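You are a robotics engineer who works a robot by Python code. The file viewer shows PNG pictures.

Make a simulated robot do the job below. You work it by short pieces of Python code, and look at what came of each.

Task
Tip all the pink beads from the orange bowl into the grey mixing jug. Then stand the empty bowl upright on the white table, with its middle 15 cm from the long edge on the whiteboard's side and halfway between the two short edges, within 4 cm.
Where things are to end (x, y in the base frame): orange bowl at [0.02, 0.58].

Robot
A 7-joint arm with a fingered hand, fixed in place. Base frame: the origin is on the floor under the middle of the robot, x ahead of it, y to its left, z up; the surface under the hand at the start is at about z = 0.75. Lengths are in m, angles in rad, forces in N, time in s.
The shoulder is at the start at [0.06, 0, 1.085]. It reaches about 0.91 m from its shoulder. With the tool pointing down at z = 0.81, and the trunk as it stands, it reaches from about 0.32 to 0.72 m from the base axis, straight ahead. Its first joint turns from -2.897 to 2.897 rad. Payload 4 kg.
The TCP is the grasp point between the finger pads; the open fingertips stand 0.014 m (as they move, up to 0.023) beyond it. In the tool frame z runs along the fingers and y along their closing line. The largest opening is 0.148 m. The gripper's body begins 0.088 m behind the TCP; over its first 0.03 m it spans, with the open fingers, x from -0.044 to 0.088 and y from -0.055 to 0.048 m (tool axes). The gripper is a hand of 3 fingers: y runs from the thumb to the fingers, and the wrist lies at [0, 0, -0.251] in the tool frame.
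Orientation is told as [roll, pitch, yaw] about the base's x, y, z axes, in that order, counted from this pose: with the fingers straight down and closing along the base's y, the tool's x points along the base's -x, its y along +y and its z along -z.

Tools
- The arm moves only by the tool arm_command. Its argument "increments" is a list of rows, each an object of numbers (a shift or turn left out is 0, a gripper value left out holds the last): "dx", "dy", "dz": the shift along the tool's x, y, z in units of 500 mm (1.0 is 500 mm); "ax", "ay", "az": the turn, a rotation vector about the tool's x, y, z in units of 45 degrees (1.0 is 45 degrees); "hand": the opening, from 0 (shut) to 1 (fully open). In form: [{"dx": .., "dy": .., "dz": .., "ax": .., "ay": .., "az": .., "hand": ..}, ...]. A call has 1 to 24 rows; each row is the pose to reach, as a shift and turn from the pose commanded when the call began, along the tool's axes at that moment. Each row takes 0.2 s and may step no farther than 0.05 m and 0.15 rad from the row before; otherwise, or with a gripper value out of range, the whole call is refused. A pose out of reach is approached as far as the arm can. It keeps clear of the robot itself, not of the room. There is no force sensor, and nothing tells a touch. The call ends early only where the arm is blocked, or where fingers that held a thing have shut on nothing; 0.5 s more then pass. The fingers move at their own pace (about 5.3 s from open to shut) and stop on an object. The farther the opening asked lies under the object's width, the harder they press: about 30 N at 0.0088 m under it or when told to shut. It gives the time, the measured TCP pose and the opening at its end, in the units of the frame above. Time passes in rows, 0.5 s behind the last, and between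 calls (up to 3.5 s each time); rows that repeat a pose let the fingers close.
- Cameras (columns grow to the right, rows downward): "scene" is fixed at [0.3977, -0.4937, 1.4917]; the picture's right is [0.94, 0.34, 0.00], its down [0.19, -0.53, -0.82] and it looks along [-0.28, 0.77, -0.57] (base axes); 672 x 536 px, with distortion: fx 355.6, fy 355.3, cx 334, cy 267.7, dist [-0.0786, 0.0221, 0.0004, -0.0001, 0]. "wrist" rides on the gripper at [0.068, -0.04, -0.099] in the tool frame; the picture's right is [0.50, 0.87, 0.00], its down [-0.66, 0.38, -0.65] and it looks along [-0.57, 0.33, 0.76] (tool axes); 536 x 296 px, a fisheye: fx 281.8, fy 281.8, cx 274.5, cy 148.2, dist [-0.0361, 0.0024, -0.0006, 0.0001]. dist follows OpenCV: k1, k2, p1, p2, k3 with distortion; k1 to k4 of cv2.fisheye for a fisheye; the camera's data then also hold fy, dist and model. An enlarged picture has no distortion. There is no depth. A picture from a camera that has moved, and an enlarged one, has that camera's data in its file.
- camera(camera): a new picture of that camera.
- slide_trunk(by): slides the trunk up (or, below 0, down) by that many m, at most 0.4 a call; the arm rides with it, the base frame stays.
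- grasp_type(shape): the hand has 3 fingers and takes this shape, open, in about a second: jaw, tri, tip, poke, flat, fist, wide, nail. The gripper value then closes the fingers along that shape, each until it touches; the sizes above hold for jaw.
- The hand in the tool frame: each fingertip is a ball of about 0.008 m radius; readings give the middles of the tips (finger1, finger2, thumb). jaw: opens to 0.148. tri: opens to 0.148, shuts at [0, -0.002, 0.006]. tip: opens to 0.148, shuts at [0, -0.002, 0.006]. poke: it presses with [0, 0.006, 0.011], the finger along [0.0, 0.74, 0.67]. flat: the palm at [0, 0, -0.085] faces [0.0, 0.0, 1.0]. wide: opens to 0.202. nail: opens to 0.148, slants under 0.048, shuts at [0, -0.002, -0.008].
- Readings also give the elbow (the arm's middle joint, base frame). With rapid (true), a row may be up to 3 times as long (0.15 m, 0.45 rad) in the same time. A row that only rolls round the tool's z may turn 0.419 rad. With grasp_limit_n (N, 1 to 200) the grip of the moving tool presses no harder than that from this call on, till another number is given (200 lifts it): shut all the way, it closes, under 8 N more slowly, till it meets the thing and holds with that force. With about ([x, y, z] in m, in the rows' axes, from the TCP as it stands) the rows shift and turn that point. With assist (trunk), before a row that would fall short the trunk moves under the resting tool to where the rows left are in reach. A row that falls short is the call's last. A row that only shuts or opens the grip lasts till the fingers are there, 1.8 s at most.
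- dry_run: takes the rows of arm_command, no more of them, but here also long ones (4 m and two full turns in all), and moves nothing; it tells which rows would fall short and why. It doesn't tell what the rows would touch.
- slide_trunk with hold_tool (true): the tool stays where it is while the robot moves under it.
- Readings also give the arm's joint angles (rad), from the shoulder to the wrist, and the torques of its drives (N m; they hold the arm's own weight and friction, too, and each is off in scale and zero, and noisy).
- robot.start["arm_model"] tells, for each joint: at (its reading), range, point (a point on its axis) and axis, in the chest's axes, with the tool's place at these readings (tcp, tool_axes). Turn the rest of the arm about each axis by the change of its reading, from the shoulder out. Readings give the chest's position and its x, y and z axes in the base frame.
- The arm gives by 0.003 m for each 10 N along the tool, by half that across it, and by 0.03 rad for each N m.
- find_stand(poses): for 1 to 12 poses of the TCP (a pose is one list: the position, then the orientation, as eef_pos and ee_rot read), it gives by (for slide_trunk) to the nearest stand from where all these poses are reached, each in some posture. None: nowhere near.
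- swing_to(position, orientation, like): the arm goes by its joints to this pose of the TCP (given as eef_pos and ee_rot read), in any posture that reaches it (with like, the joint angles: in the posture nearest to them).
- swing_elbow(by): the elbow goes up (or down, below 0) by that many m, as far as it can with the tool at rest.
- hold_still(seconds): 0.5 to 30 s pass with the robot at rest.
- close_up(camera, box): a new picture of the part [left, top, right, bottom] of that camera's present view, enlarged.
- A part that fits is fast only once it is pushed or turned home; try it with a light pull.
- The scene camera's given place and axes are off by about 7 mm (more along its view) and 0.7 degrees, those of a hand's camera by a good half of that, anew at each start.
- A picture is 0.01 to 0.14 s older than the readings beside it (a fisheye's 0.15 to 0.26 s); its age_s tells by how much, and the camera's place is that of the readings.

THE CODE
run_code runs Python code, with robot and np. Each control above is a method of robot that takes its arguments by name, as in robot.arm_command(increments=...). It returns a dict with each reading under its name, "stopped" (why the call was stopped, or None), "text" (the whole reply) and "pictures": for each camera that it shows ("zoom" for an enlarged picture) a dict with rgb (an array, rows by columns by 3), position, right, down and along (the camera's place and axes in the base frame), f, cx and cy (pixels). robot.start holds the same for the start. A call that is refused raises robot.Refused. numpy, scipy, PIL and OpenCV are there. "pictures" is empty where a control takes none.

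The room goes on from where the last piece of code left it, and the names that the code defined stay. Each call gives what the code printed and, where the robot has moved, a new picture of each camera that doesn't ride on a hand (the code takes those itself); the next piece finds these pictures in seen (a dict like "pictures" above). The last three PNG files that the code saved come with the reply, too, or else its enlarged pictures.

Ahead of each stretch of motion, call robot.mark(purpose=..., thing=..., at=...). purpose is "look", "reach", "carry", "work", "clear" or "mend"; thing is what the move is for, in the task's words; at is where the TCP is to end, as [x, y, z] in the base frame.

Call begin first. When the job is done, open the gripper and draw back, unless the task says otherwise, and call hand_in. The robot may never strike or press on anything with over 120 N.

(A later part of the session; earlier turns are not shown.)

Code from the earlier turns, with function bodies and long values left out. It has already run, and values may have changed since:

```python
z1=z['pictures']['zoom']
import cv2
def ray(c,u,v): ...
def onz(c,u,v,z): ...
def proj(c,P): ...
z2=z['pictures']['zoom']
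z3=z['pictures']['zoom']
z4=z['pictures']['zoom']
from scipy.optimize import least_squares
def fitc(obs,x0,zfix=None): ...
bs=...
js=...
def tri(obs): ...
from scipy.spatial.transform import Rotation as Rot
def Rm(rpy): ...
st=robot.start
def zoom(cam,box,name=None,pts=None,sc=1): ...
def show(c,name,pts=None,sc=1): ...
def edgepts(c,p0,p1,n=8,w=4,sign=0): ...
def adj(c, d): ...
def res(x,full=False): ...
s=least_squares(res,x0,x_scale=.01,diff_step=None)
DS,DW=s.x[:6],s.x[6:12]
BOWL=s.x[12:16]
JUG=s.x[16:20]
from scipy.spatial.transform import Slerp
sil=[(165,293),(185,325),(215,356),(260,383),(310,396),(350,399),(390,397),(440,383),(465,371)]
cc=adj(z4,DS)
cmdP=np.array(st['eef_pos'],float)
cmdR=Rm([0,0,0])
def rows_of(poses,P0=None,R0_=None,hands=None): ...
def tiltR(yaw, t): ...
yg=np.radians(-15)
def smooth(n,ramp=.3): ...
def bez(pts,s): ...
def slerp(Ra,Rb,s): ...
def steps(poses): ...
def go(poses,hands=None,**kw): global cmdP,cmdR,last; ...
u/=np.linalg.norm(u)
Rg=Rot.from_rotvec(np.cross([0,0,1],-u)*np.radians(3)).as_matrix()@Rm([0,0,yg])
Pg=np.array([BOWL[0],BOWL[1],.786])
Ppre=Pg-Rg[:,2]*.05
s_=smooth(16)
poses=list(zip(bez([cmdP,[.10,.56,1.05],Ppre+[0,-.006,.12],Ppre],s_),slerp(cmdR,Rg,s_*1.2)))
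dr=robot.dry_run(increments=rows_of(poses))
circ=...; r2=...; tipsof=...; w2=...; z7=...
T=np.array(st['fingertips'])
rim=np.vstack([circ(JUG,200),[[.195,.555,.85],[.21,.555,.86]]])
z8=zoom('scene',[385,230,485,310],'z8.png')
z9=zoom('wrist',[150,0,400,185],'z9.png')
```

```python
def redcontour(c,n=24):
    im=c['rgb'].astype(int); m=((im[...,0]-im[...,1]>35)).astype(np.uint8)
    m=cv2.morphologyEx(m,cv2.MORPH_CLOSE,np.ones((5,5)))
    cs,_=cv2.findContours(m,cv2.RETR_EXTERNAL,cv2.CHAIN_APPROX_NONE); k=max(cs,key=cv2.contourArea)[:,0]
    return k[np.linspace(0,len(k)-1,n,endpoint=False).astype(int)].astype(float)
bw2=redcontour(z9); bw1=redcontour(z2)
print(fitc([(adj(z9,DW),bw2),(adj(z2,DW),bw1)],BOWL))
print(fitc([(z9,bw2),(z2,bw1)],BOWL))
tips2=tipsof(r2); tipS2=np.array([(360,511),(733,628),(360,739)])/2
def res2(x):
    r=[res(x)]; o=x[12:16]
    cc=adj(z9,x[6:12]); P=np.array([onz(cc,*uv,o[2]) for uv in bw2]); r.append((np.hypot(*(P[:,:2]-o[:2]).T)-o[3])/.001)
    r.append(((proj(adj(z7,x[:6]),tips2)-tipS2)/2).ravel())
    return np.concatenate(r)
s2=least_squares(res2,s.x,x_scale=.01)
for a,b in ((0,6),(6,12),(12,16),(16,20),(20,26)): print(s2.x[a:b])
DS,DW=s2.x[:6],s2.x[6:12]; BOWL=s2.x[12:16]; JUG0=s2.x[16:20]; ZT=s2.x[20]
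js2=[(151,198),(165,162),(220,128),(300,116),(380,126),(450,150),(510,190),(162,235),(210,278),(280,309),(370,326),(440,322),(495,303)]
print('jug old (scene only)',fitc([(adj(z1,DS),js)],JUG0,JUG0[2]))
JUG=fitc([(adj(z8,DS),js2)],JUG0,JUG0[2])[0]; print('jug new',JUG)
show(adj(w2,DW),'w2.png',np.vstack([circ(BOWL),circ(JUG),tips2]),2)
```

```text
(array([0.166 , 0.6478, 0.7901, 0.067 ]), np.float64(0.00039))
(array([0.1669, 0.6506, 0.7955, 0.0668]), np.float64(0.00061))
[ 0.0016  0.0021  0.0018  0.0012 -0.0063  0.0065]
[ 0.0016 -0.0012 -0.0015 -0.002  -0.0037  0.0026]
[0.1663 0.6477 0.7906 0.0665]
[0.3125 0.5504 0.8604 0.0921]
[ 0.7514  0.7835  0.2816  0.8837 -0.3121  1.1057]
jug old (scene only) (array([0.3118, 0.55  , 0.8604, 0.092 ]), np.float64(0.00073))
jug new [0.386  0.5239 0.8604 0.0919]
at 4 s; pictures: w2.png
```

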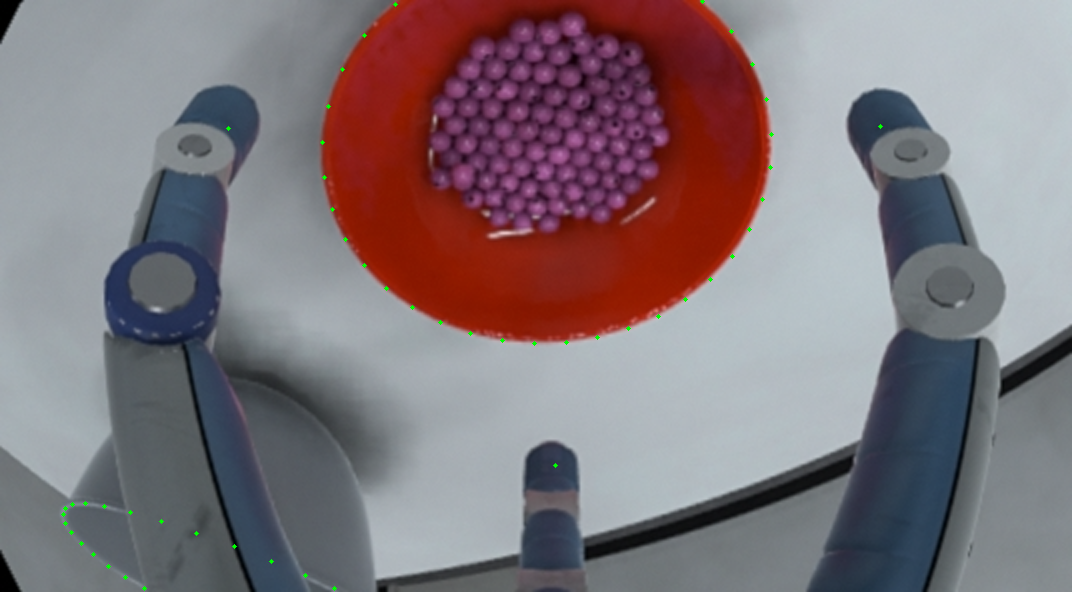

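```python
Pg=np.array([.166,.647,.789])
robot.mark(purpose='reach',thing='orange bowl',at=Pg.tolist())
poses=[(p,Rg) for p in bez([cmdP,Pg],smooth(6))]+[(Pg,Rg)]*2
r3=go(poses,[1]*7+[0],grasp_limit_n=20)
w3=robot.camera(camera='wrist')['pictures']['wrist']
show(adj(w3,DW),'w3.png',np.vstack([circ(BOWL),circ(JUG),tipsof(last)]),2)
z10=zoom('scene',[340,195,480,307]); show(adj(z10,DS),'z10.png',np.vstack([circ(BOWL),circ(JUG),tipsof(last)]),2)
print(tipsof(last))
```

```text
t: 7.0
eef_pos: [0.1659, 0.6468, 0.7883]
ee_rot: [0.049, 0.004, -0.26]
opening: 0.1265
shape: jaw
fingertips: [[0.061, 0.0357, 0.0066], [-0.061, 0.0342, 0.0061], [0.0, -0.0684, 0.0078]]
joint angles: [-1.417, 1.293, -0.026, 0.71, 0.026, 1.086, 0.089]
joint torques: [-0.16, -21.08, 0.58, -6.39, 0.04, -0.03, -0.06]
elbow: [0.1108, 0.3336, 1.1422]
joints allow a turn about the tool's z of: [3.142, -3.316]
trunk travel left (down, up): [-0.52, 0.07]
chest position: [0.0004, -0.0004, 1.0861]
chest axes: [[1.0, 0.0, 0.0], [0.0, 1.0, -0.0003], [0.0, 0.0003, 1.0]]
stopped None err [-0.0001 -0.0002 -0.0007] [-0.0033 -0.0003  0.0017]
[[0.1162 0.6973 0.7837]
 [0.2337 0.6644 0.7836]
 [0.1484 0.5812 0.7772]]
at 7 s; pictures: scene, w3.png, z10.png
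```

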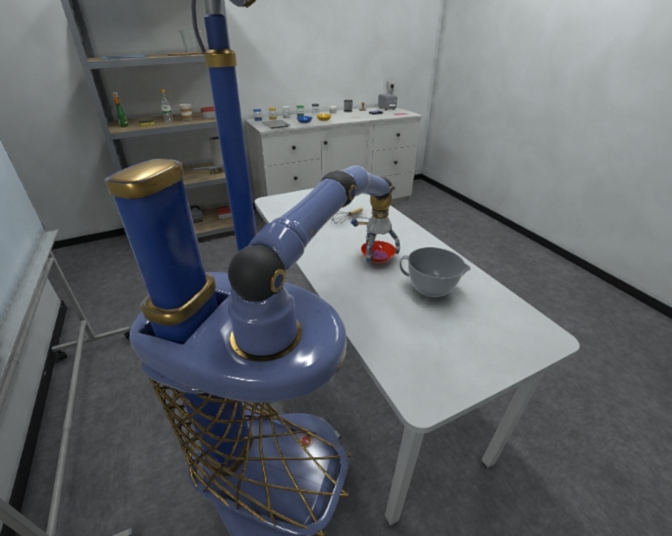

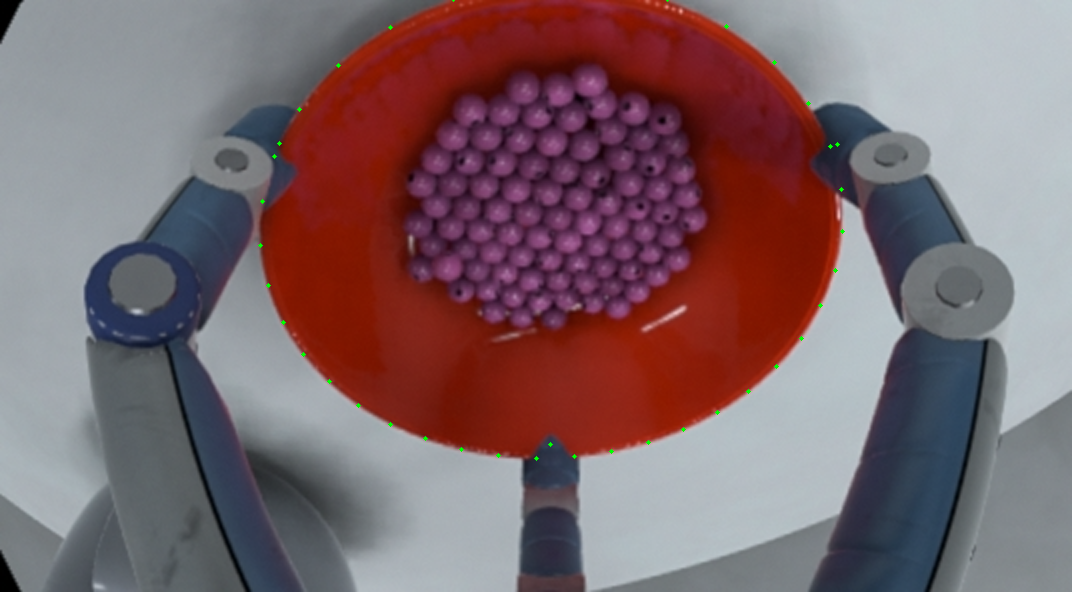

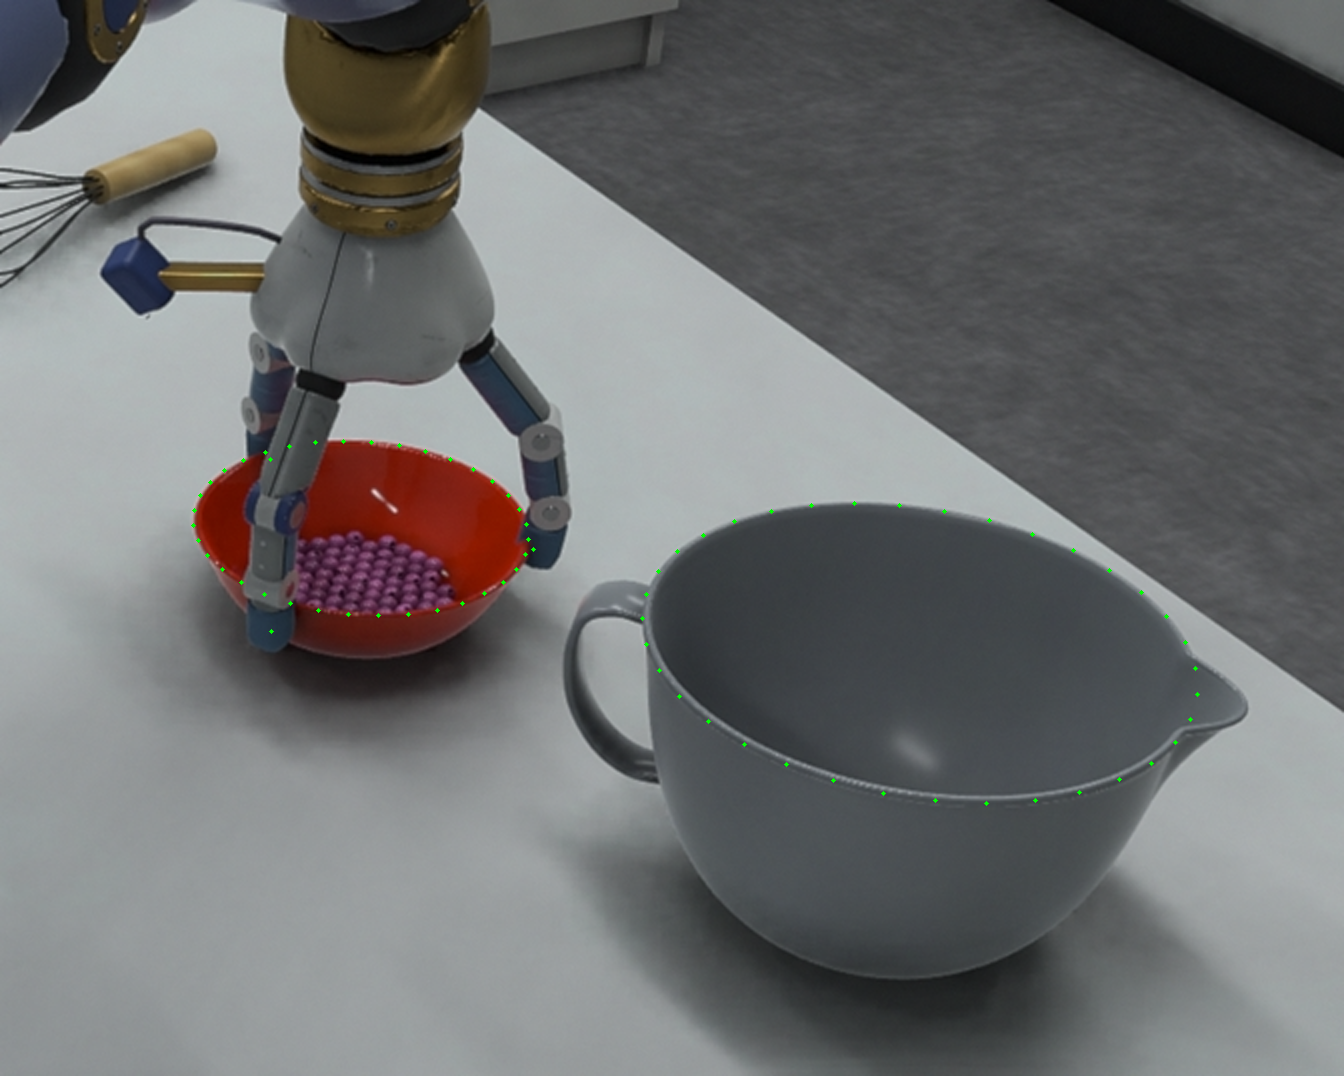

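```python
C0=BOWL[:3].copy(); Rb=.067
HP=cmdP-C0; HR=cmdR.copy()      # hand pose relative to the level bowl
a0=np.radians(-45); d0=np.array([np.cos(a0),np.sin(a0),0])
def bowlpose(lip,t,dy):
    Rz=Rot.from_euler('z',dy).as_matrix(); d=Rz@d0
    B=Rot.from_rotvec(np.cross([0,0,1],d)*t).as_matrix()@Rz
    return np.array(lip)-B@d0*Rb,B
def hand(C,B): return C+B@HP,B@HR
prof=[(.067,0),(.0645,-.008),(.0594,-.016),(.055,-.024),(.048,-.032),(.036,-.04),(.02,-.04),(0,-.04)]
BP=np.vstack([circ([0,0,z,r],60) for r,z in zip(*[np.interp(np.linspace(0,7,29),range(8),np.array(prof)[:,i]) for i in (0,1)])])
HPts=[];HRad=[]
for a in np.radians([30,150,-90]):
    ch=np.array([(.035,-.088),(.075,-.038),(.077,-.01),(.070,.007)])
    for p,q in zip(ch,ch[1:]):
        for f in np.linspace(0,1,8):
            r,z=p+(q-p)*f; HPts.append([r*np.cos(a),r*np.sin(a),z]);HRad.append(.011)
for z in np.arange(-.088,-.3,-.01):
    for p in circ([0,0,z,.048],24): HPts.append(p);HRad.append(0)
HPts=np.array(HPts);HRad=np.array(HRad)
from scipy.spatial import cKDTree
def jugpts(J):
    pts=[circ([J[0],J[1],J[2]-dz,r],120) for dz,r in ((0,.092),(0,.088),(.02,.087),(.04,.084))]
    pts.append([[J[0]+x,J[1]+y,J[2]] for x in list(np.arange(.09,.116,.005))+list(np.arange(-.125,-.09,.005)) for y in (-.012,0,.012)])
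    return cKDTree(np.vstack(pts))
def clear(C,B,tr):
    P,R=hand(C,B)
    return round(tr.query(C+BP@B.T)[0].min(),4),round((tr.query(P+HPts@R.T)[0]-HRad).min(),4)
tr=jugpts(JUG); DY=np.radians(-20); dp=Rot.from_euler('z',DY).apply(d0)
from scipy.interpolate import PchipInterpolator as PI
TT=[0,20,40,60,80,100]
off=PI(TT,[-.045,-.034,-.026,-.026,-.028,-.028]); hh=PI(TT,[.062,.040,.016,.004,.006,.020])
def pourpose(t,J): return bowlpose(J[:3]+dp*off(t)+[0,0,hh(t)],np.radians(t),DY)
for t in range(0,101,10):
    C,B=pourpose(t,JUG); P,R=hand(C,B); W=P-R[:,2]*.251
    print(t,clear(C,B,tr),P,W,np.linalg.norm(W-[.06,0,1.086]).round(3))
C1,B1=pourpose(0,JUG)
s_=smooth(16,.35)
Cs=bez([C0,C0+[0,-.003,.09],C0+[.03,-.02,.14],C1+[-.09,.02,.003],C1],s_); Bs=slerp(np.eye(3),B1,(s_-.1)/.9)
carry=[hand(C,B) for C,B in zip(Cs,Bs)]
print([clear(C,B,tr) for C,B in zip(Cs,Bs)],steps(carry))
print(robot.dry_run(increments=rows_of(carry+[hand(*pourpose(t,JUG)) for t in (15,30,45,60,75,90,100)]))['text'])
```

```text
0 (np.float64(0.022), np.float64(0.0391)) [0.3381 0.6248 0.9208] [0.3317 0.6134 1.1714] 0.676
10 (np.float64(0.0186), np.float64(0.0339)) [0.3409 0.6188 0.9216] [0.3528 0.568  1.1671] 0.644
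20 (np.float64(0.0154), np.float64(0.0284)) [0.3442 0.6117 0.9217] [0.3738 0.523  1.1546] 0.614
30 (np.float64(0.012), np.float64(0.0215)) [0.3484 0.6028 0.9195] [0.3944 0.4787 1.1327] 0.586
40 (np.float64(0.0107), np.float64(0.0164)) [0.3523 0.5944 0.918 ] [0.4132 0.4386 1.1051] 0.563
50 (np.float64(0.0116), np.float64(0.0142)) [0.3557 0.5871 0.9185] [0.4292 0.4041 1.0737] 0.548
60 (np.float64(0.016), np.float64(0.0157)) [0.3596 0.5786 0.9214] [0.4433 0.3739 1.0401] 0.537
70 (np.float64(0.0238), np.float64(0.0209)) [0.3636 0.5701 0.9271] [0.4546 0.3498 1.0056] 0.533
80 (np.float64(0.0314), np.float64(0.0262)) [0.3679 0.5609 0.9318] [0.4631 0.3315 0.9678] 0.535
90 (np.float64(0.041), np.float64(0.0261)) [0.3728 0.5504 0.9381] [0.469  0.3187 0.9304] 0.541
100 (np.float64(0.052), np.float64(0.0141)) [0.3777 0.5399 0.9464] [0.4718 0.3129 0.8953] 0.551
[(np.float64(0.1049), np.float64(0.0967)), (np.float64(0.1007), np.float64(0.0978)), (np.float64(0.0929), np.float64(0.1006)), (np.float64(0.0828), np.float64(0.0967)), (np.float64(0.073), np.float64(0.0902)), (np.float64(0.0668), np.float64(0.0836)), (np.float64(0.0641), np.float64(0.0768)), (np.float64(0.0628), np.float64(0.0691)), (np.float64(0.0551), np.float64(0.0618)), (np.float64(0.0437), np.float64(0.0553)), (np.float64(0.0336), np.float64(0.0502)), (np.float64(0.025), np.float64(0.047)), (np.float64(0.0227), np.float64(0.0447)), (np.float64(0.0223), np.float64(0.0407)), (np.float64(0.0221), np.float64(0.0394)), (np.float64(0.022), np.float64(0.0391))] (np.float64(0.023815567544806366), 0.035157282390913536)
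would fall short: row 12, 13, 14, 15, 16 (row 12: the arm is stretched; short by 0.012 m and 0.017 rad; another posture of the arm reaches the last pose; with assist the robot looks for a place from which the rows are in reach)
fingertips at the last pose, as now bent (base frame): [[0.381, 0.533, 1.017], [0.429, 0.575, 0.913], [0.318, 0.53, 0.916]]
at 7 s; pictures: scene
```

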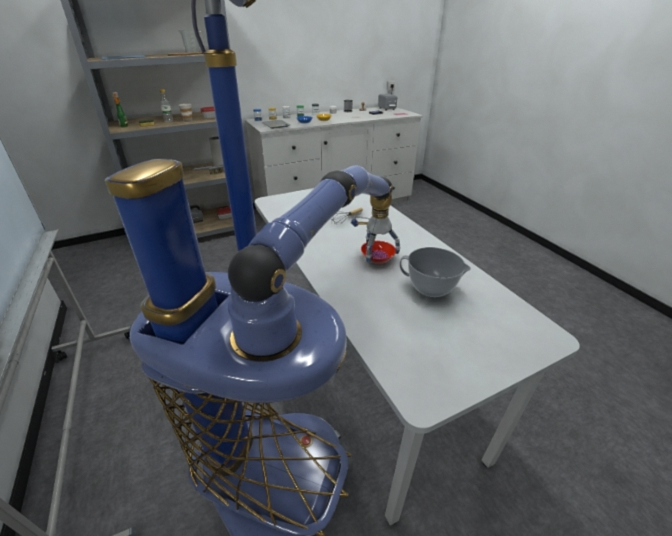

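```python
hh=PI(TT,[.064,.043,.020,.007,.007,.022])
C1,B1=pourpose(12,JUG)
s_=smooth(17,.35)
Cs=bez([C0,C0+[0,-.003,.09],C0+[.02,-.03,.145],C1+[-.09,-.02,.003],C1],s_)
def ss(x): x=np.clip(x,0,1); return x*x*(3-2*x)
Bs=[bowlpose([0,0,0],np.radians(12)*np.clip((x-.55)/.45,0,1)**1.4,DY*ss((x-.05)/.9))[1] for x in s_]
carry=[hand(C,B) for C,B in zip(Cs,Bs)]
for (P,R),C,B in zip(carry,Cs,Bs): print(C,np.degrees(np.arccos(min(1,B[2,2]))).round(1),*clear(C,B,tr),np.linalg.norm(P-R[:,2]*.251-[.06,0,1.086]).round(3))
dr=robot.dry_run(increments=rows_of(carry)); print(dr['text'],steps(carry))
if 'every row is in reach' in dr['text'] and min(min(clear(C,B,tr)) for C,B in zip(Cs,Bs))>.015:
    robot.mark(purpose='carry',thing='orange bowl',at=carry[-1][0].tolist())
    r4=go(carry)
    def bowlrim(C,B): return C+circ([0,0,0,Rb])@B.T
    w4=robot.camera(camera='wrist')['pictures']['wrist']
    pts=np.vstack([bowlrim(C1,B1),circ(JUG),tipsof(last)])
    show(adj(w4,DW),'w4.png',pts,2)
    z11=zoom('scene',[350,180,510,308]); show(adj(z11,DS),'z11.png',pts,2)
```

```text
[0.1663 0.6477 0.7919] 0.0 0.105 0.0967 0.644
[0.1664 0.6475 0.7976] 0.0 0.1012 0.0976 0.643
[0.1667 0.6467 0.8088] 0.0 0.094 0.1001 0.642
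[0.1677 0.6451 0.8254] 0.0 0.0843 0.0978 0.64
[0.1704 0.6421 0.8459] 0.0 0.074 0.0923 0.638
[0.1758 0.6373 0.8678] 0.0 0.0659 0.0846 0.635
[0.1852 0.631  0.8884] 0.0 0.0606 0.0765 0.632
[0.1996 0.624  0.9054] 0.0 0.0561 0.066 0.629
[0.2187 0.6175 0.9172] 0.0 0.0495 0.0569 0.629
[0.2407 0.6129 0.9238] 1.0 0.0436 0.0503 0.628
[0.2639 0.6106 0.9267] 2.9 0.0334 0.047 0.628
[0.287  0.6105 0.9274] 5.2 0.0252 0.0451 0.629
[0.3079 0.612  0.9271] 7.6 0.0224 0.0429 0.631
[0.3244 0.6143 0.9266] 9.6 0.0212 0.0402 0.634
[0.3355 0.6163 0.9262] 11.1 0.0207 0.0367 0.636
[0.341  0.6175 0.926 ] 11.8 0.0205 0.0355 0.638
[0.3422 0.6177 0.926 ] 12.0 0.0204 0.0354 0.638
every row is in reach
fingertips at the last pose, as now bent (base frame): [[0.312, 0.681, 0.935], [0.411, 0.613, 0.913], [0.302, 0.565, 0.908]] (np.float64(0.023421783675381447), 0.05348033193891369)
t: 10.9
eef_pos: [0.3411, 0.6173, 0.9252]
ee_rot: [0.159, 0.185, -0.599]
opening: 0.1263
shape: jaw
fingertips: [[0.0613, 0.0335, 0.0073], [-0.0607, 0.0341, 0.0058], [0.0002, -0.0686, 0.0062]]
joint angles: [-1.094, 1.061, -0.03, 0.777, 0.211, 1.133, 0.051]
joint torques: [-0.49, -20.68, 0.71, -6.61, 0.22, -0.24, -0.02]
elbow: [0.2042, 0.2766, 1.2143]
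joints allow a turn about the tool's z of: [3.142, -3.316]
trunk travel left (down, up): [-0.52, 0.07]
chest position: [0.0005, -0.0004, 1.086]
chest axes: [[1.0, 0.0, -0.0001], [0.0, 1.0, -0.0003], [0.0001, 0.0003, 1.0]]
stopped None err [-0.0004 -0.0002  0.0009] [ 0.0001 -0.0014  0.0014]
at 11 s; pictures: scene, w4.png, z11.png
```

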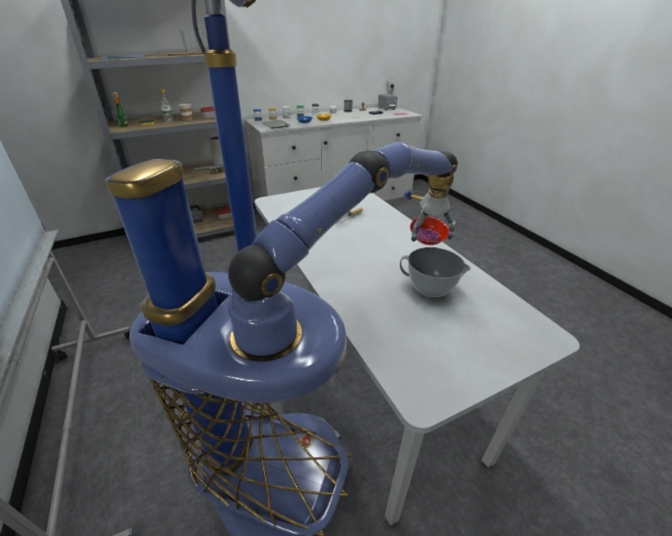

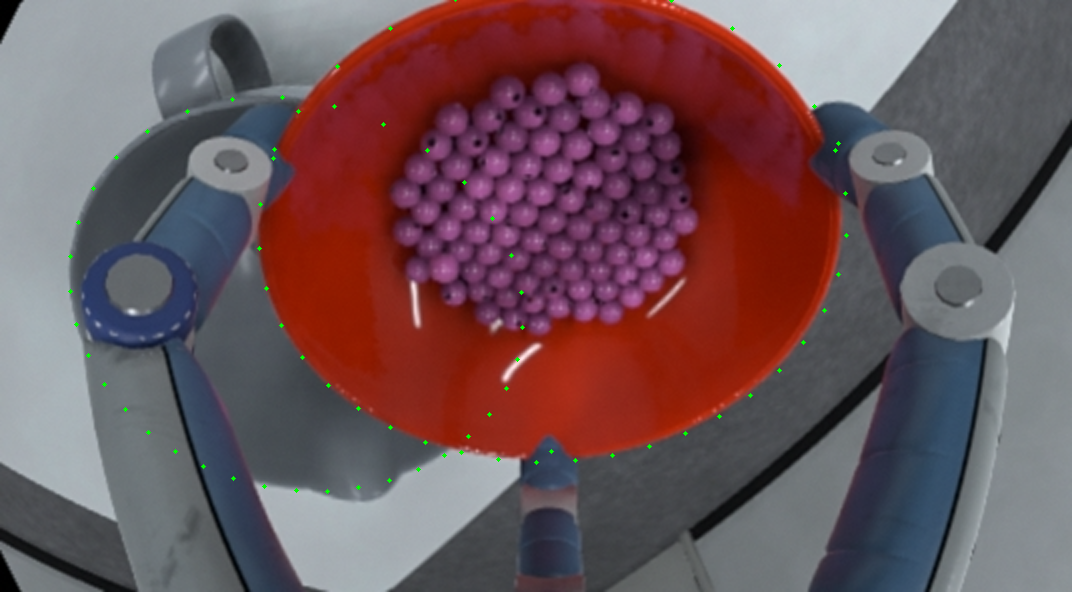

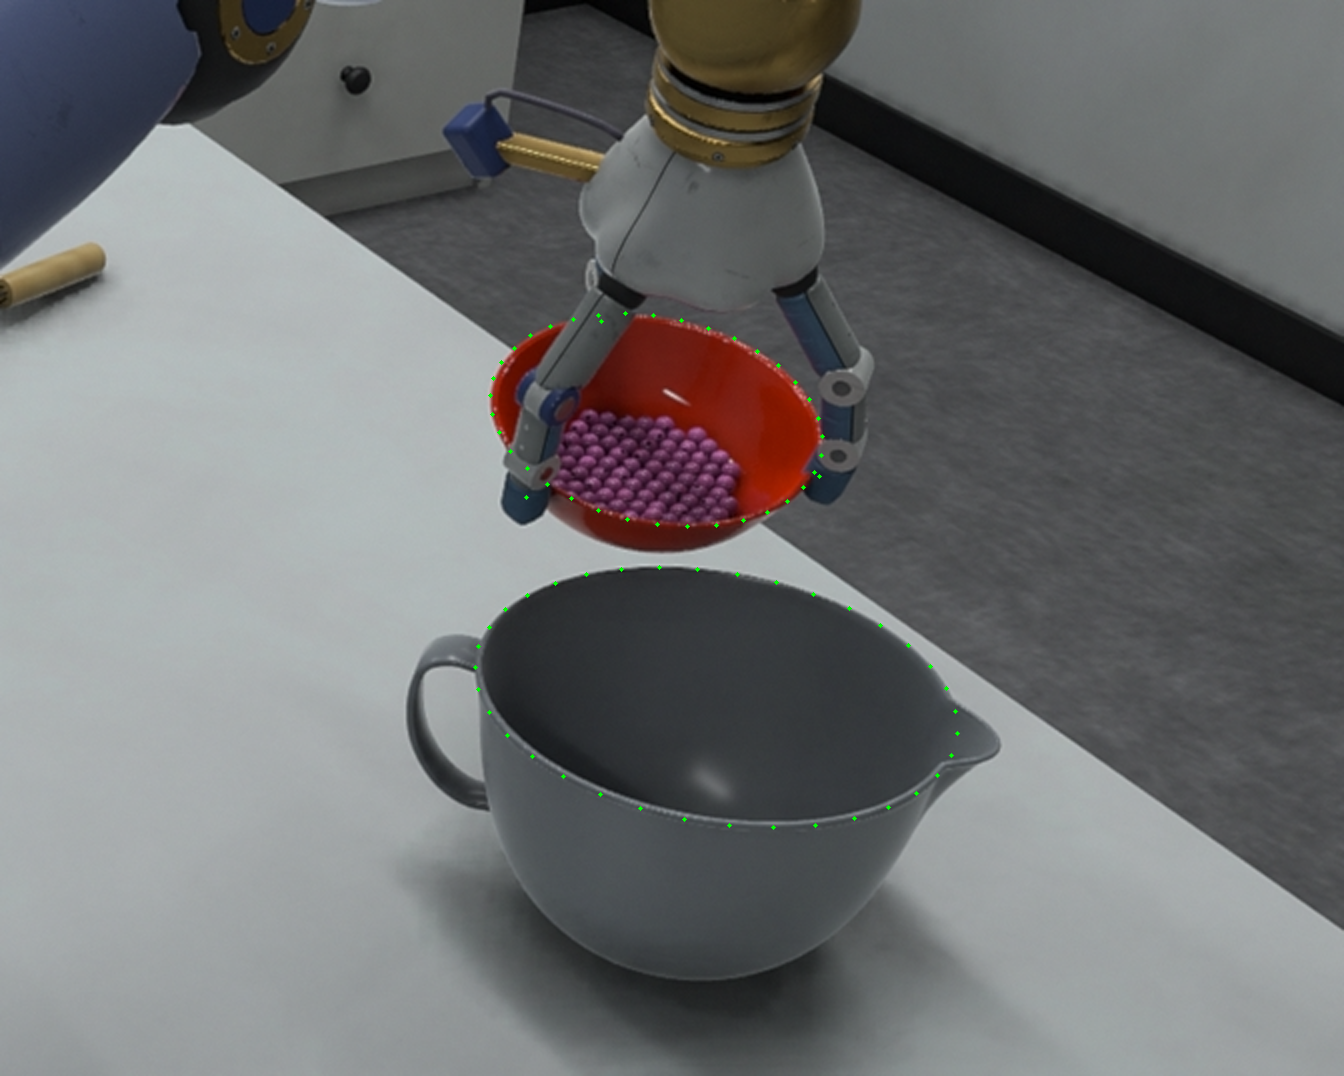

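```python
v=np.array([1,2.2,3,3.2,3.2,3.2,3,2.8,2.5,2.2]+[2]*13+[1.5]); ts=12+np.cumsum(v); print(ts)
pour=[hand(*pourpose(t,JUG)) for t in ts]
print(min(min(clear(*pourpose(t,JUG),tr)) for t in ts),steps(pour))
dr=robot.dry_run(increments=rows_of(pour)); print(dr['text'])
def look(t,tag):
    w=robot.camera(camera='wrist')['pictures']['wrist']
    pts=np.vstack([bowlrim(*pourpose(t,JUG)),circ(JUG)])
    show(adj(w,DW),f'w{tag}.png',pts,2)
    z=zoom('scene',[360,190,530,326]); show(adj(z,DS),f'z{tag}.png',pts,2)
if 'every row is in reach' in dr['text']:
    robot.mark(purpose='work',thing='pink beads into the grey mixing jug',at=hand(*pourpose(95,JUG))[0].tolist())
    r5=go(pour); tcur=ts[-1]; look(tcur,'p1')
```

```text
[13.  15.2 18.2 21.4 24.6 27.8 30.8 33.6 36.1 38.3 40.3 42.3 44.3 46.3 48.3 50.3 52.3 54.3 56.3 58.3 60.3 62.3 64.3 65.8]
0.0141 (np.float64(0.0033292918538775167), 0.05585053606381867)
every row is in reach
fingertips at the last pose, as now bent (base frame): [[0.348, 0.603, 0.99], [0.421, 0.59, 0.894], [0.311, 0.544, 0.893]]
t: 16.1
eef_pos: [0.3626, 0.5745, 0.9288]
ee_rot: [0.901, 0.911, -0.174]
opening: 0.1247
shape: jaw
fingertips: [[0.0615, 0.0318, 0.0061], [-0.0609, 0.0317, 0.0053], [-0.0002, -0.0703, 0.0062]]
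joint angles: [-0.232, 1.152, 0.819, 1.496, 0.869, 0.572, -1.121]
joint torques: [-0.13, -16.51, 7.0, -3.95, 0.58, 0.78, -0.07]
elbow: [0.3657, 0.0992, 1.1979]
joints allow a turn about the tool's z of: [4.363, -3.142]
trunk travel left (down, up): [-0.52, 0.07]
chest position: [0.0006, -0.0006, 1.0864]
chest axes: [[1.0, 0.0, -0.0002], [0.0, 1.0, 0.0], [0.0002, 0.0, 1.0]]
stopped None err [0.0006 0.0009 0.0012] [ 0.0026 -0.0035 -0.0034]
at 17 s; pictures: scene, wp1.png, zp1.png
```

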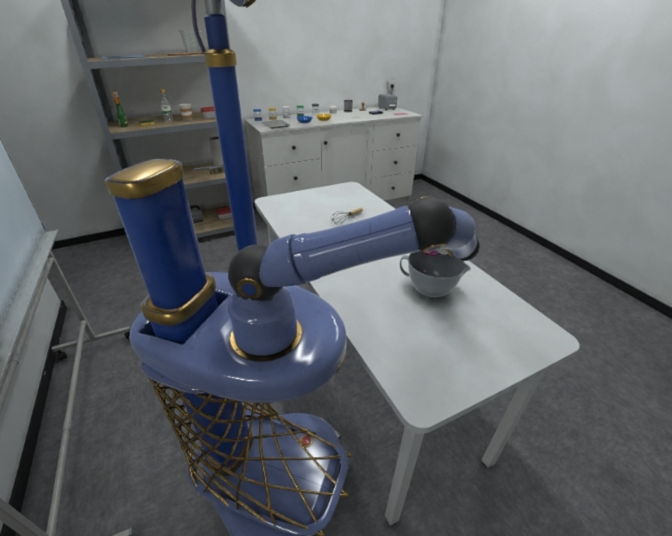

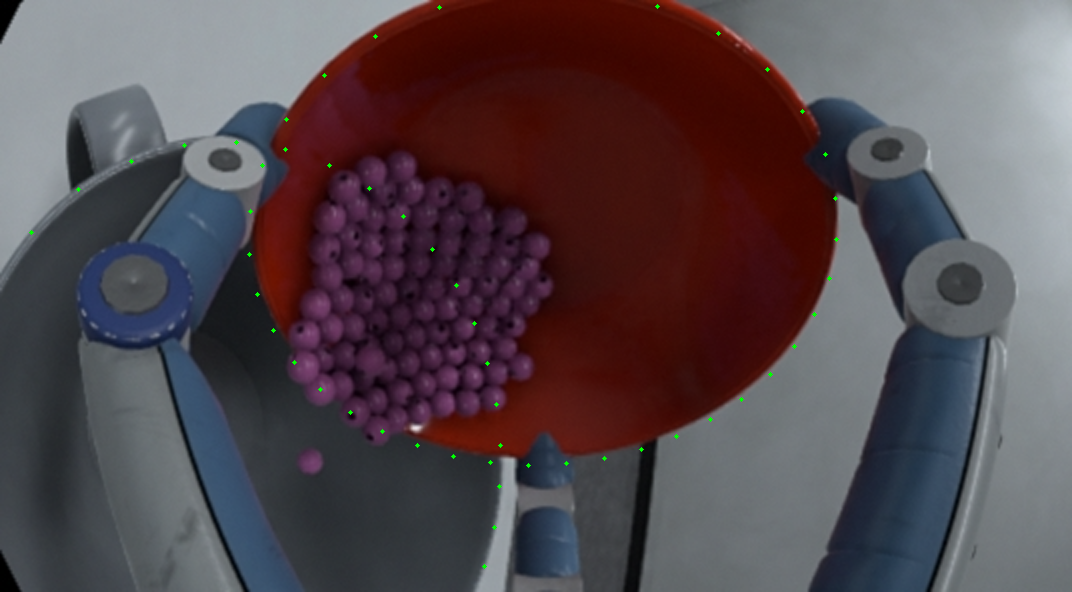

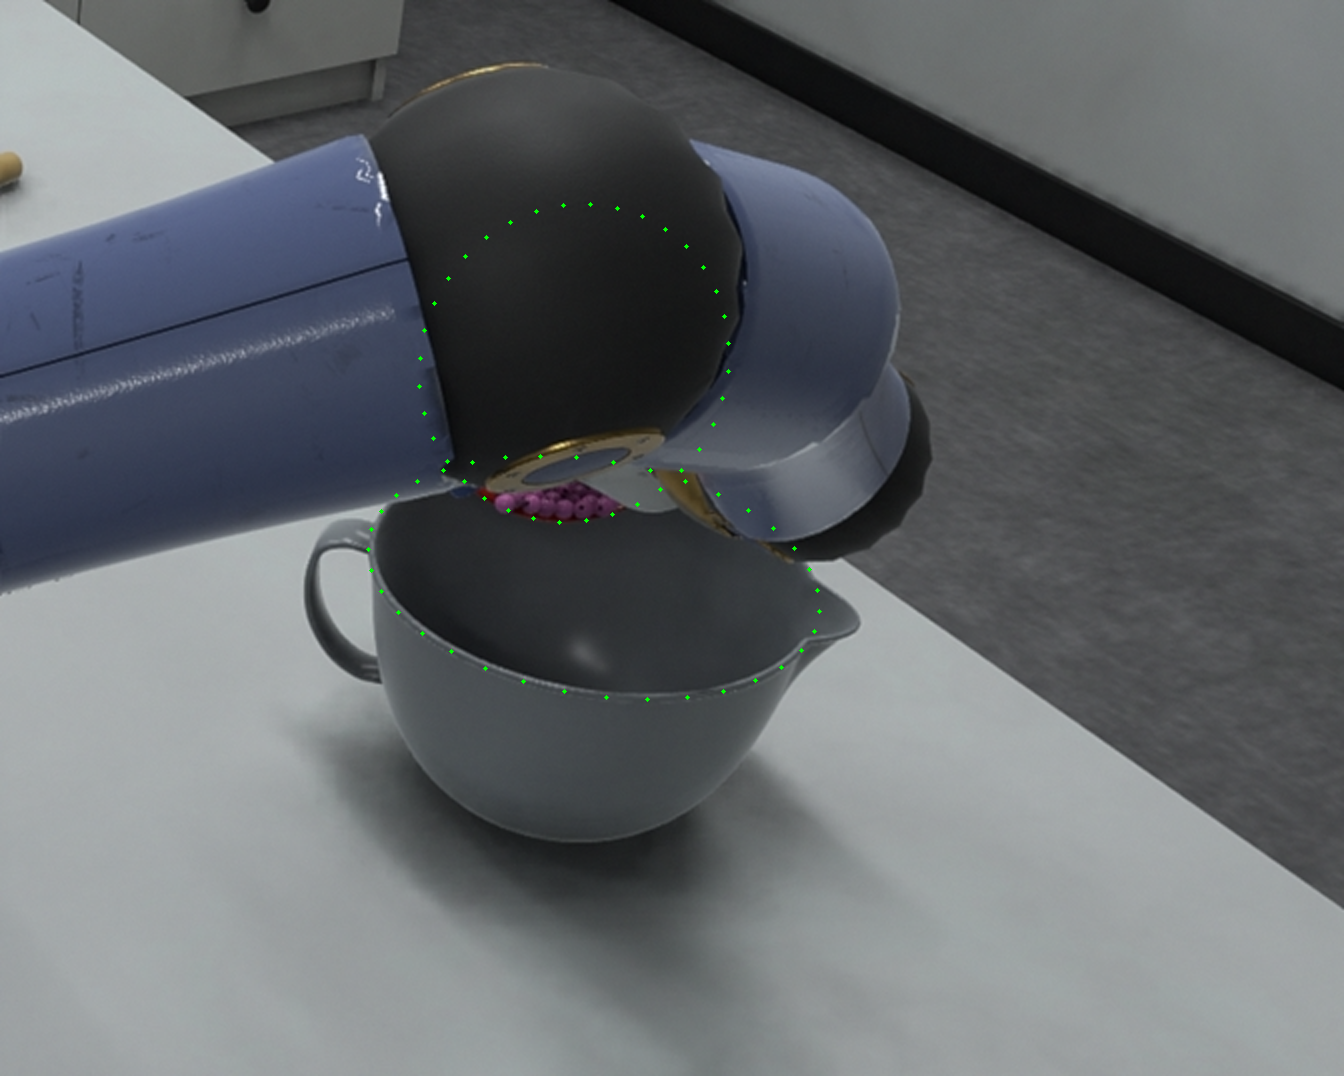

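```python
v=np.array([1,1.5,1.5,1.5,1.5,1.5,1.5,1.6,1.7,1.8,2,2.2,2.4,2.5,2.5,2.5,2.3,1.8,1]); ts=tcur+np.cumsum(v)*(100-tcur)/v.sum(); ts[-1]=100
pour=[hand(*pourpose(t,JUG)) for t in ts]
print(min(min(clear(*pourpose(t,JUG),tr)) for t in ts),steps(pour))
dr=robot.dry_run(increments=rows_of(pour)); print(dr['text'])
if 'every row is in reach' in dr['text']:
    robot.mark(purpose='work',thing='pink beads into the grey mixing jug',at=pour[-1][0].tolist())
    r6=go(pour); tcur=ts[-1]; look(tcur,'p2')
```

```text
0.016 (np.float64(0.003767765364204974), 0.0435060207129784)
every row is in reach
fingertips at the last pose, as now bent (base frame): [[0.379, 0.532, 1.018], [0.426, 0.575, 0.914], [0.316, 0.528, 0.916]]
t: 24.3
eef_pos: [0.378, 0.54, 0.9489]
ee_rot: [1.962, 1.02, 0.729]
opening: 0.1247
shape: jaw
fingertips: [[0.0615, 0.0318, 0.0061], [-0.0609, 0.0317, 0.0053], [0.0003, -0.0711, 0.0064]]
joint angles: [-0.031, 1.583, 1.03, 1.412, 0.956, 0.899, -1.491]
joint torques: [-0.42, -15.88, 8.33, -0.59, 0.64, 1.08, -0.05]
elbow: [0.392, 0.0437, 1.063]
joints allow a turn about the tool's z of: [4.538, -2.094]
trunk travel left (down, up): [-0.52, 0.07]
chest position: [0.0006, -0.0005, 1.086]
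chest axes: [[1.0, 0.0, -0.0002], [0.0, 1.0, -0.0002], [0.0002, 0.0002, 1.0]]
stopped None err [0.0003 0.0001 0.0005] [-0.0033 -0.0024 -0.0021]
at 25 s; pictures: scene, wp2.png, zp2.png
```

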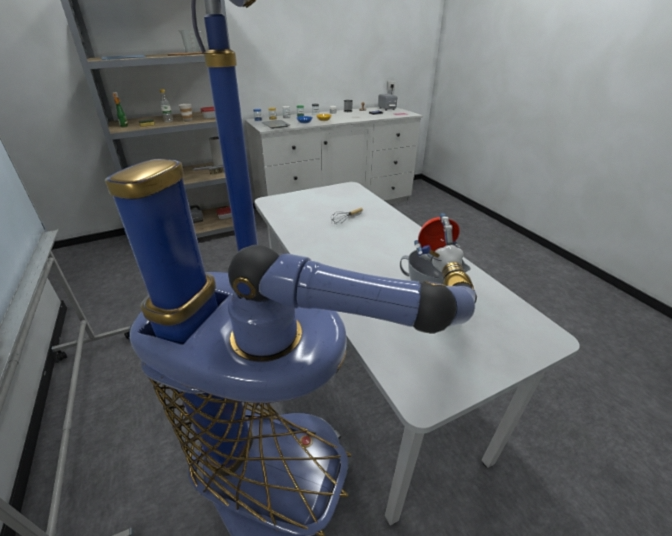

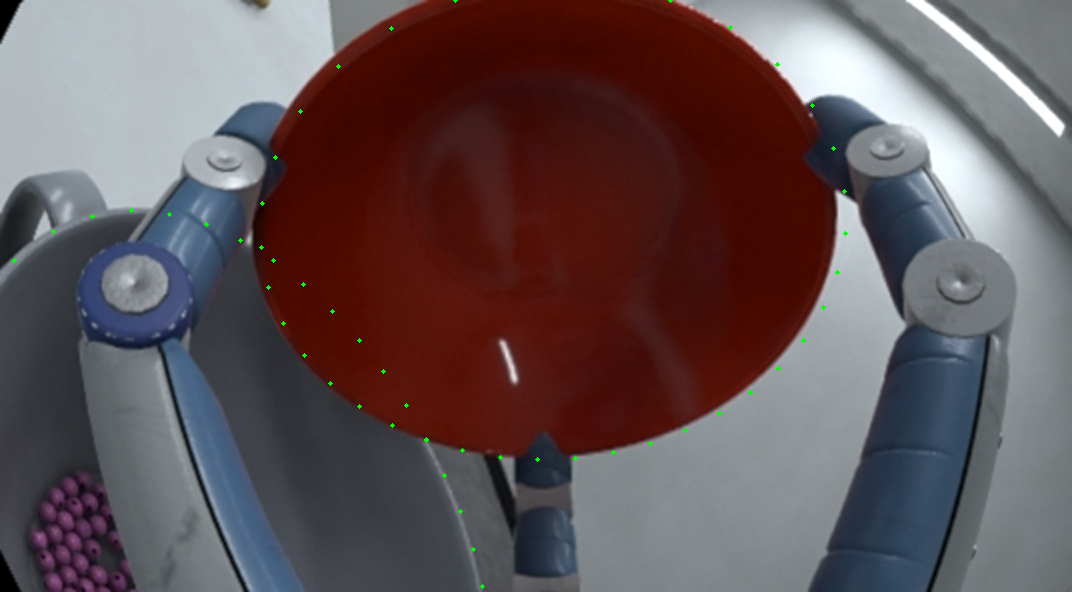

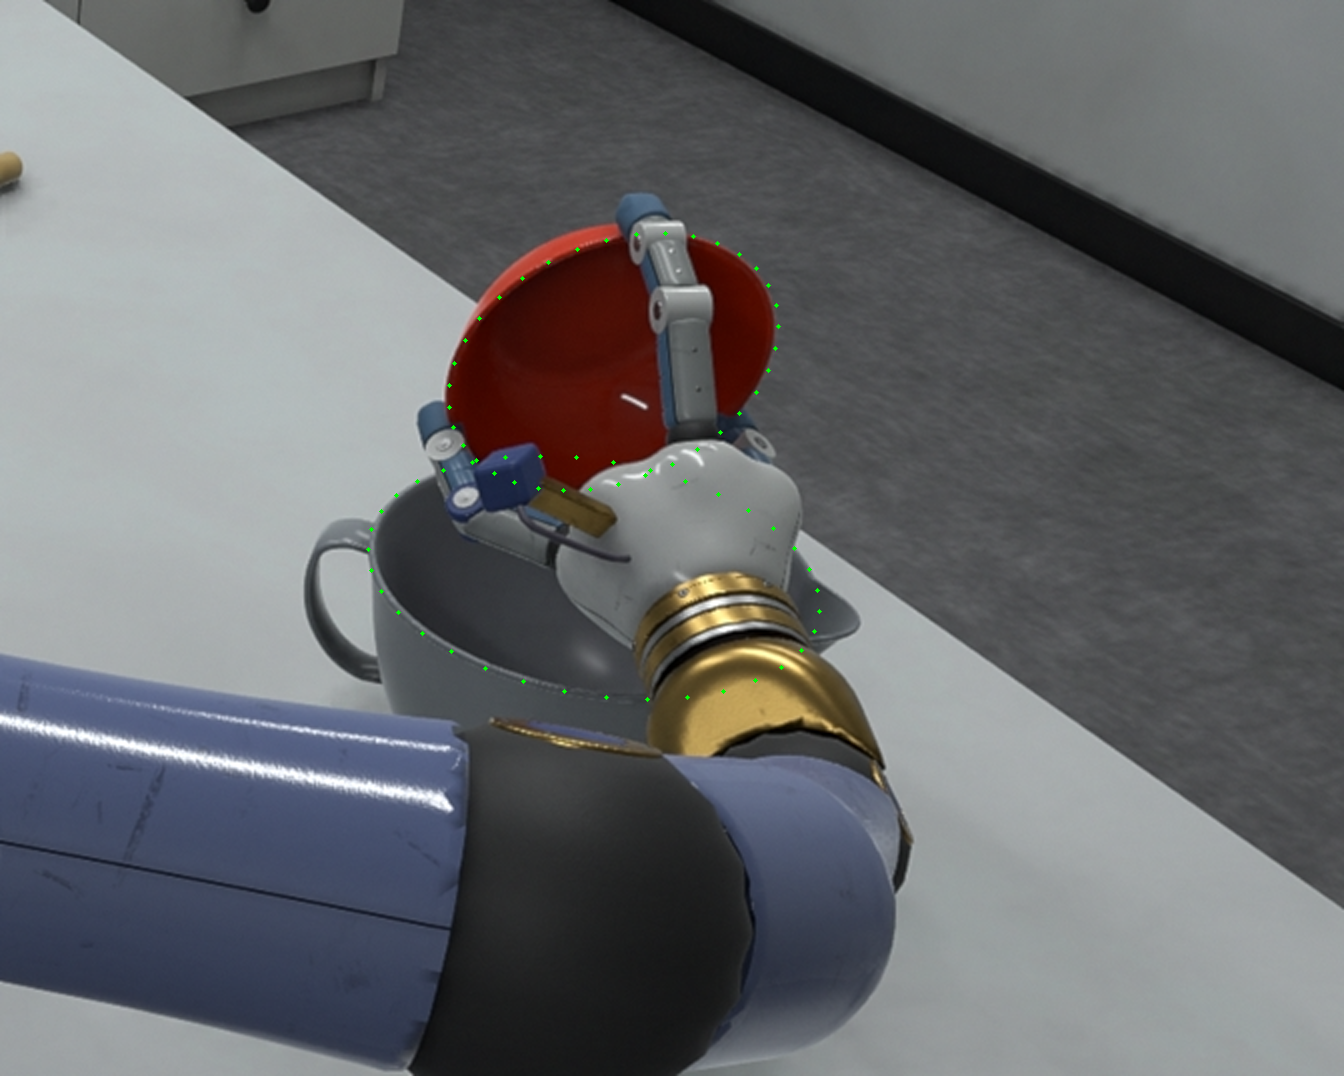

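```python
def inhand(w,r):
    c=adj(w,DW); im=c['rgb'].astype(float)
    m=((im[...,0]>1.6*im[...,1]+8)&(im[...,0]>1.6*im[...,2]+8)).astype(np.uint8)
    cs,_=cv2.findContours(m,cv2.RETR_EXTERNAL,cv2.CHAIN_APPROX_NONE); k=max(cs,key=cv2.contourArea)[:,0].astype(float)
    tp=proj(c,tipsof(r)); k=k[(k[:,1]>2)&(np.linalg.norm(k[:,None]-tp[None],axis=2).min(1)>35)][::6]
    R=Rm(r['ee_rot']);P=np.array(r['eef_pos'])
    o=R.T@(c['position']-P); D=np.array([R.T@ray(c,*uv) for uv in k])
    def f(x):
        n=np.array([x[3],x[4],1.]);n/=np.linalg.norm(n); Q=o+D*(((x[:3]-o)@n)/(D@n))[:,None]
        return np.linalg.norm(Q-x[:3],axis=1)-.0667
    q=least_squares(f,np.zeros(5),loss='soft_l1',f_scale=.0005); return q.x,np.std(q.fun)
w6=robot.camera(camera='wrist')['pictures']['wrist']
print('expected',HR.T@-HP,HR.T@[0,0,-1])
ih=[inhand(w,r) for w,r in ((w3,r3),(w4,r4),(w6,r6))]
for x in ih: print(x)
z=zoom('scene',[250,170,420,306]); show(adj(z,DS),'zt.png',circ([.02,.58,ZT,.067]),2)
```

```text
expected [-0.0001  0.0009 -0.0016] [-0.0051 -0.0521  0.9986]
(array([-0.001 ,  0.0011, -0.0014, -0.0002, -0.0455]), np.float64(0.00022282539352383056))
(array([-0.0012,  0.0003,  0.0002, -0.0001, -0.0484]), np.float64(0.0003871875374825643))
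(array([-0.0011, -0.0022, -0.0009, -0.0043, -0.0563]), np.float64(0.00026241392324022437))
at 25 s; pictures: zt.png
```

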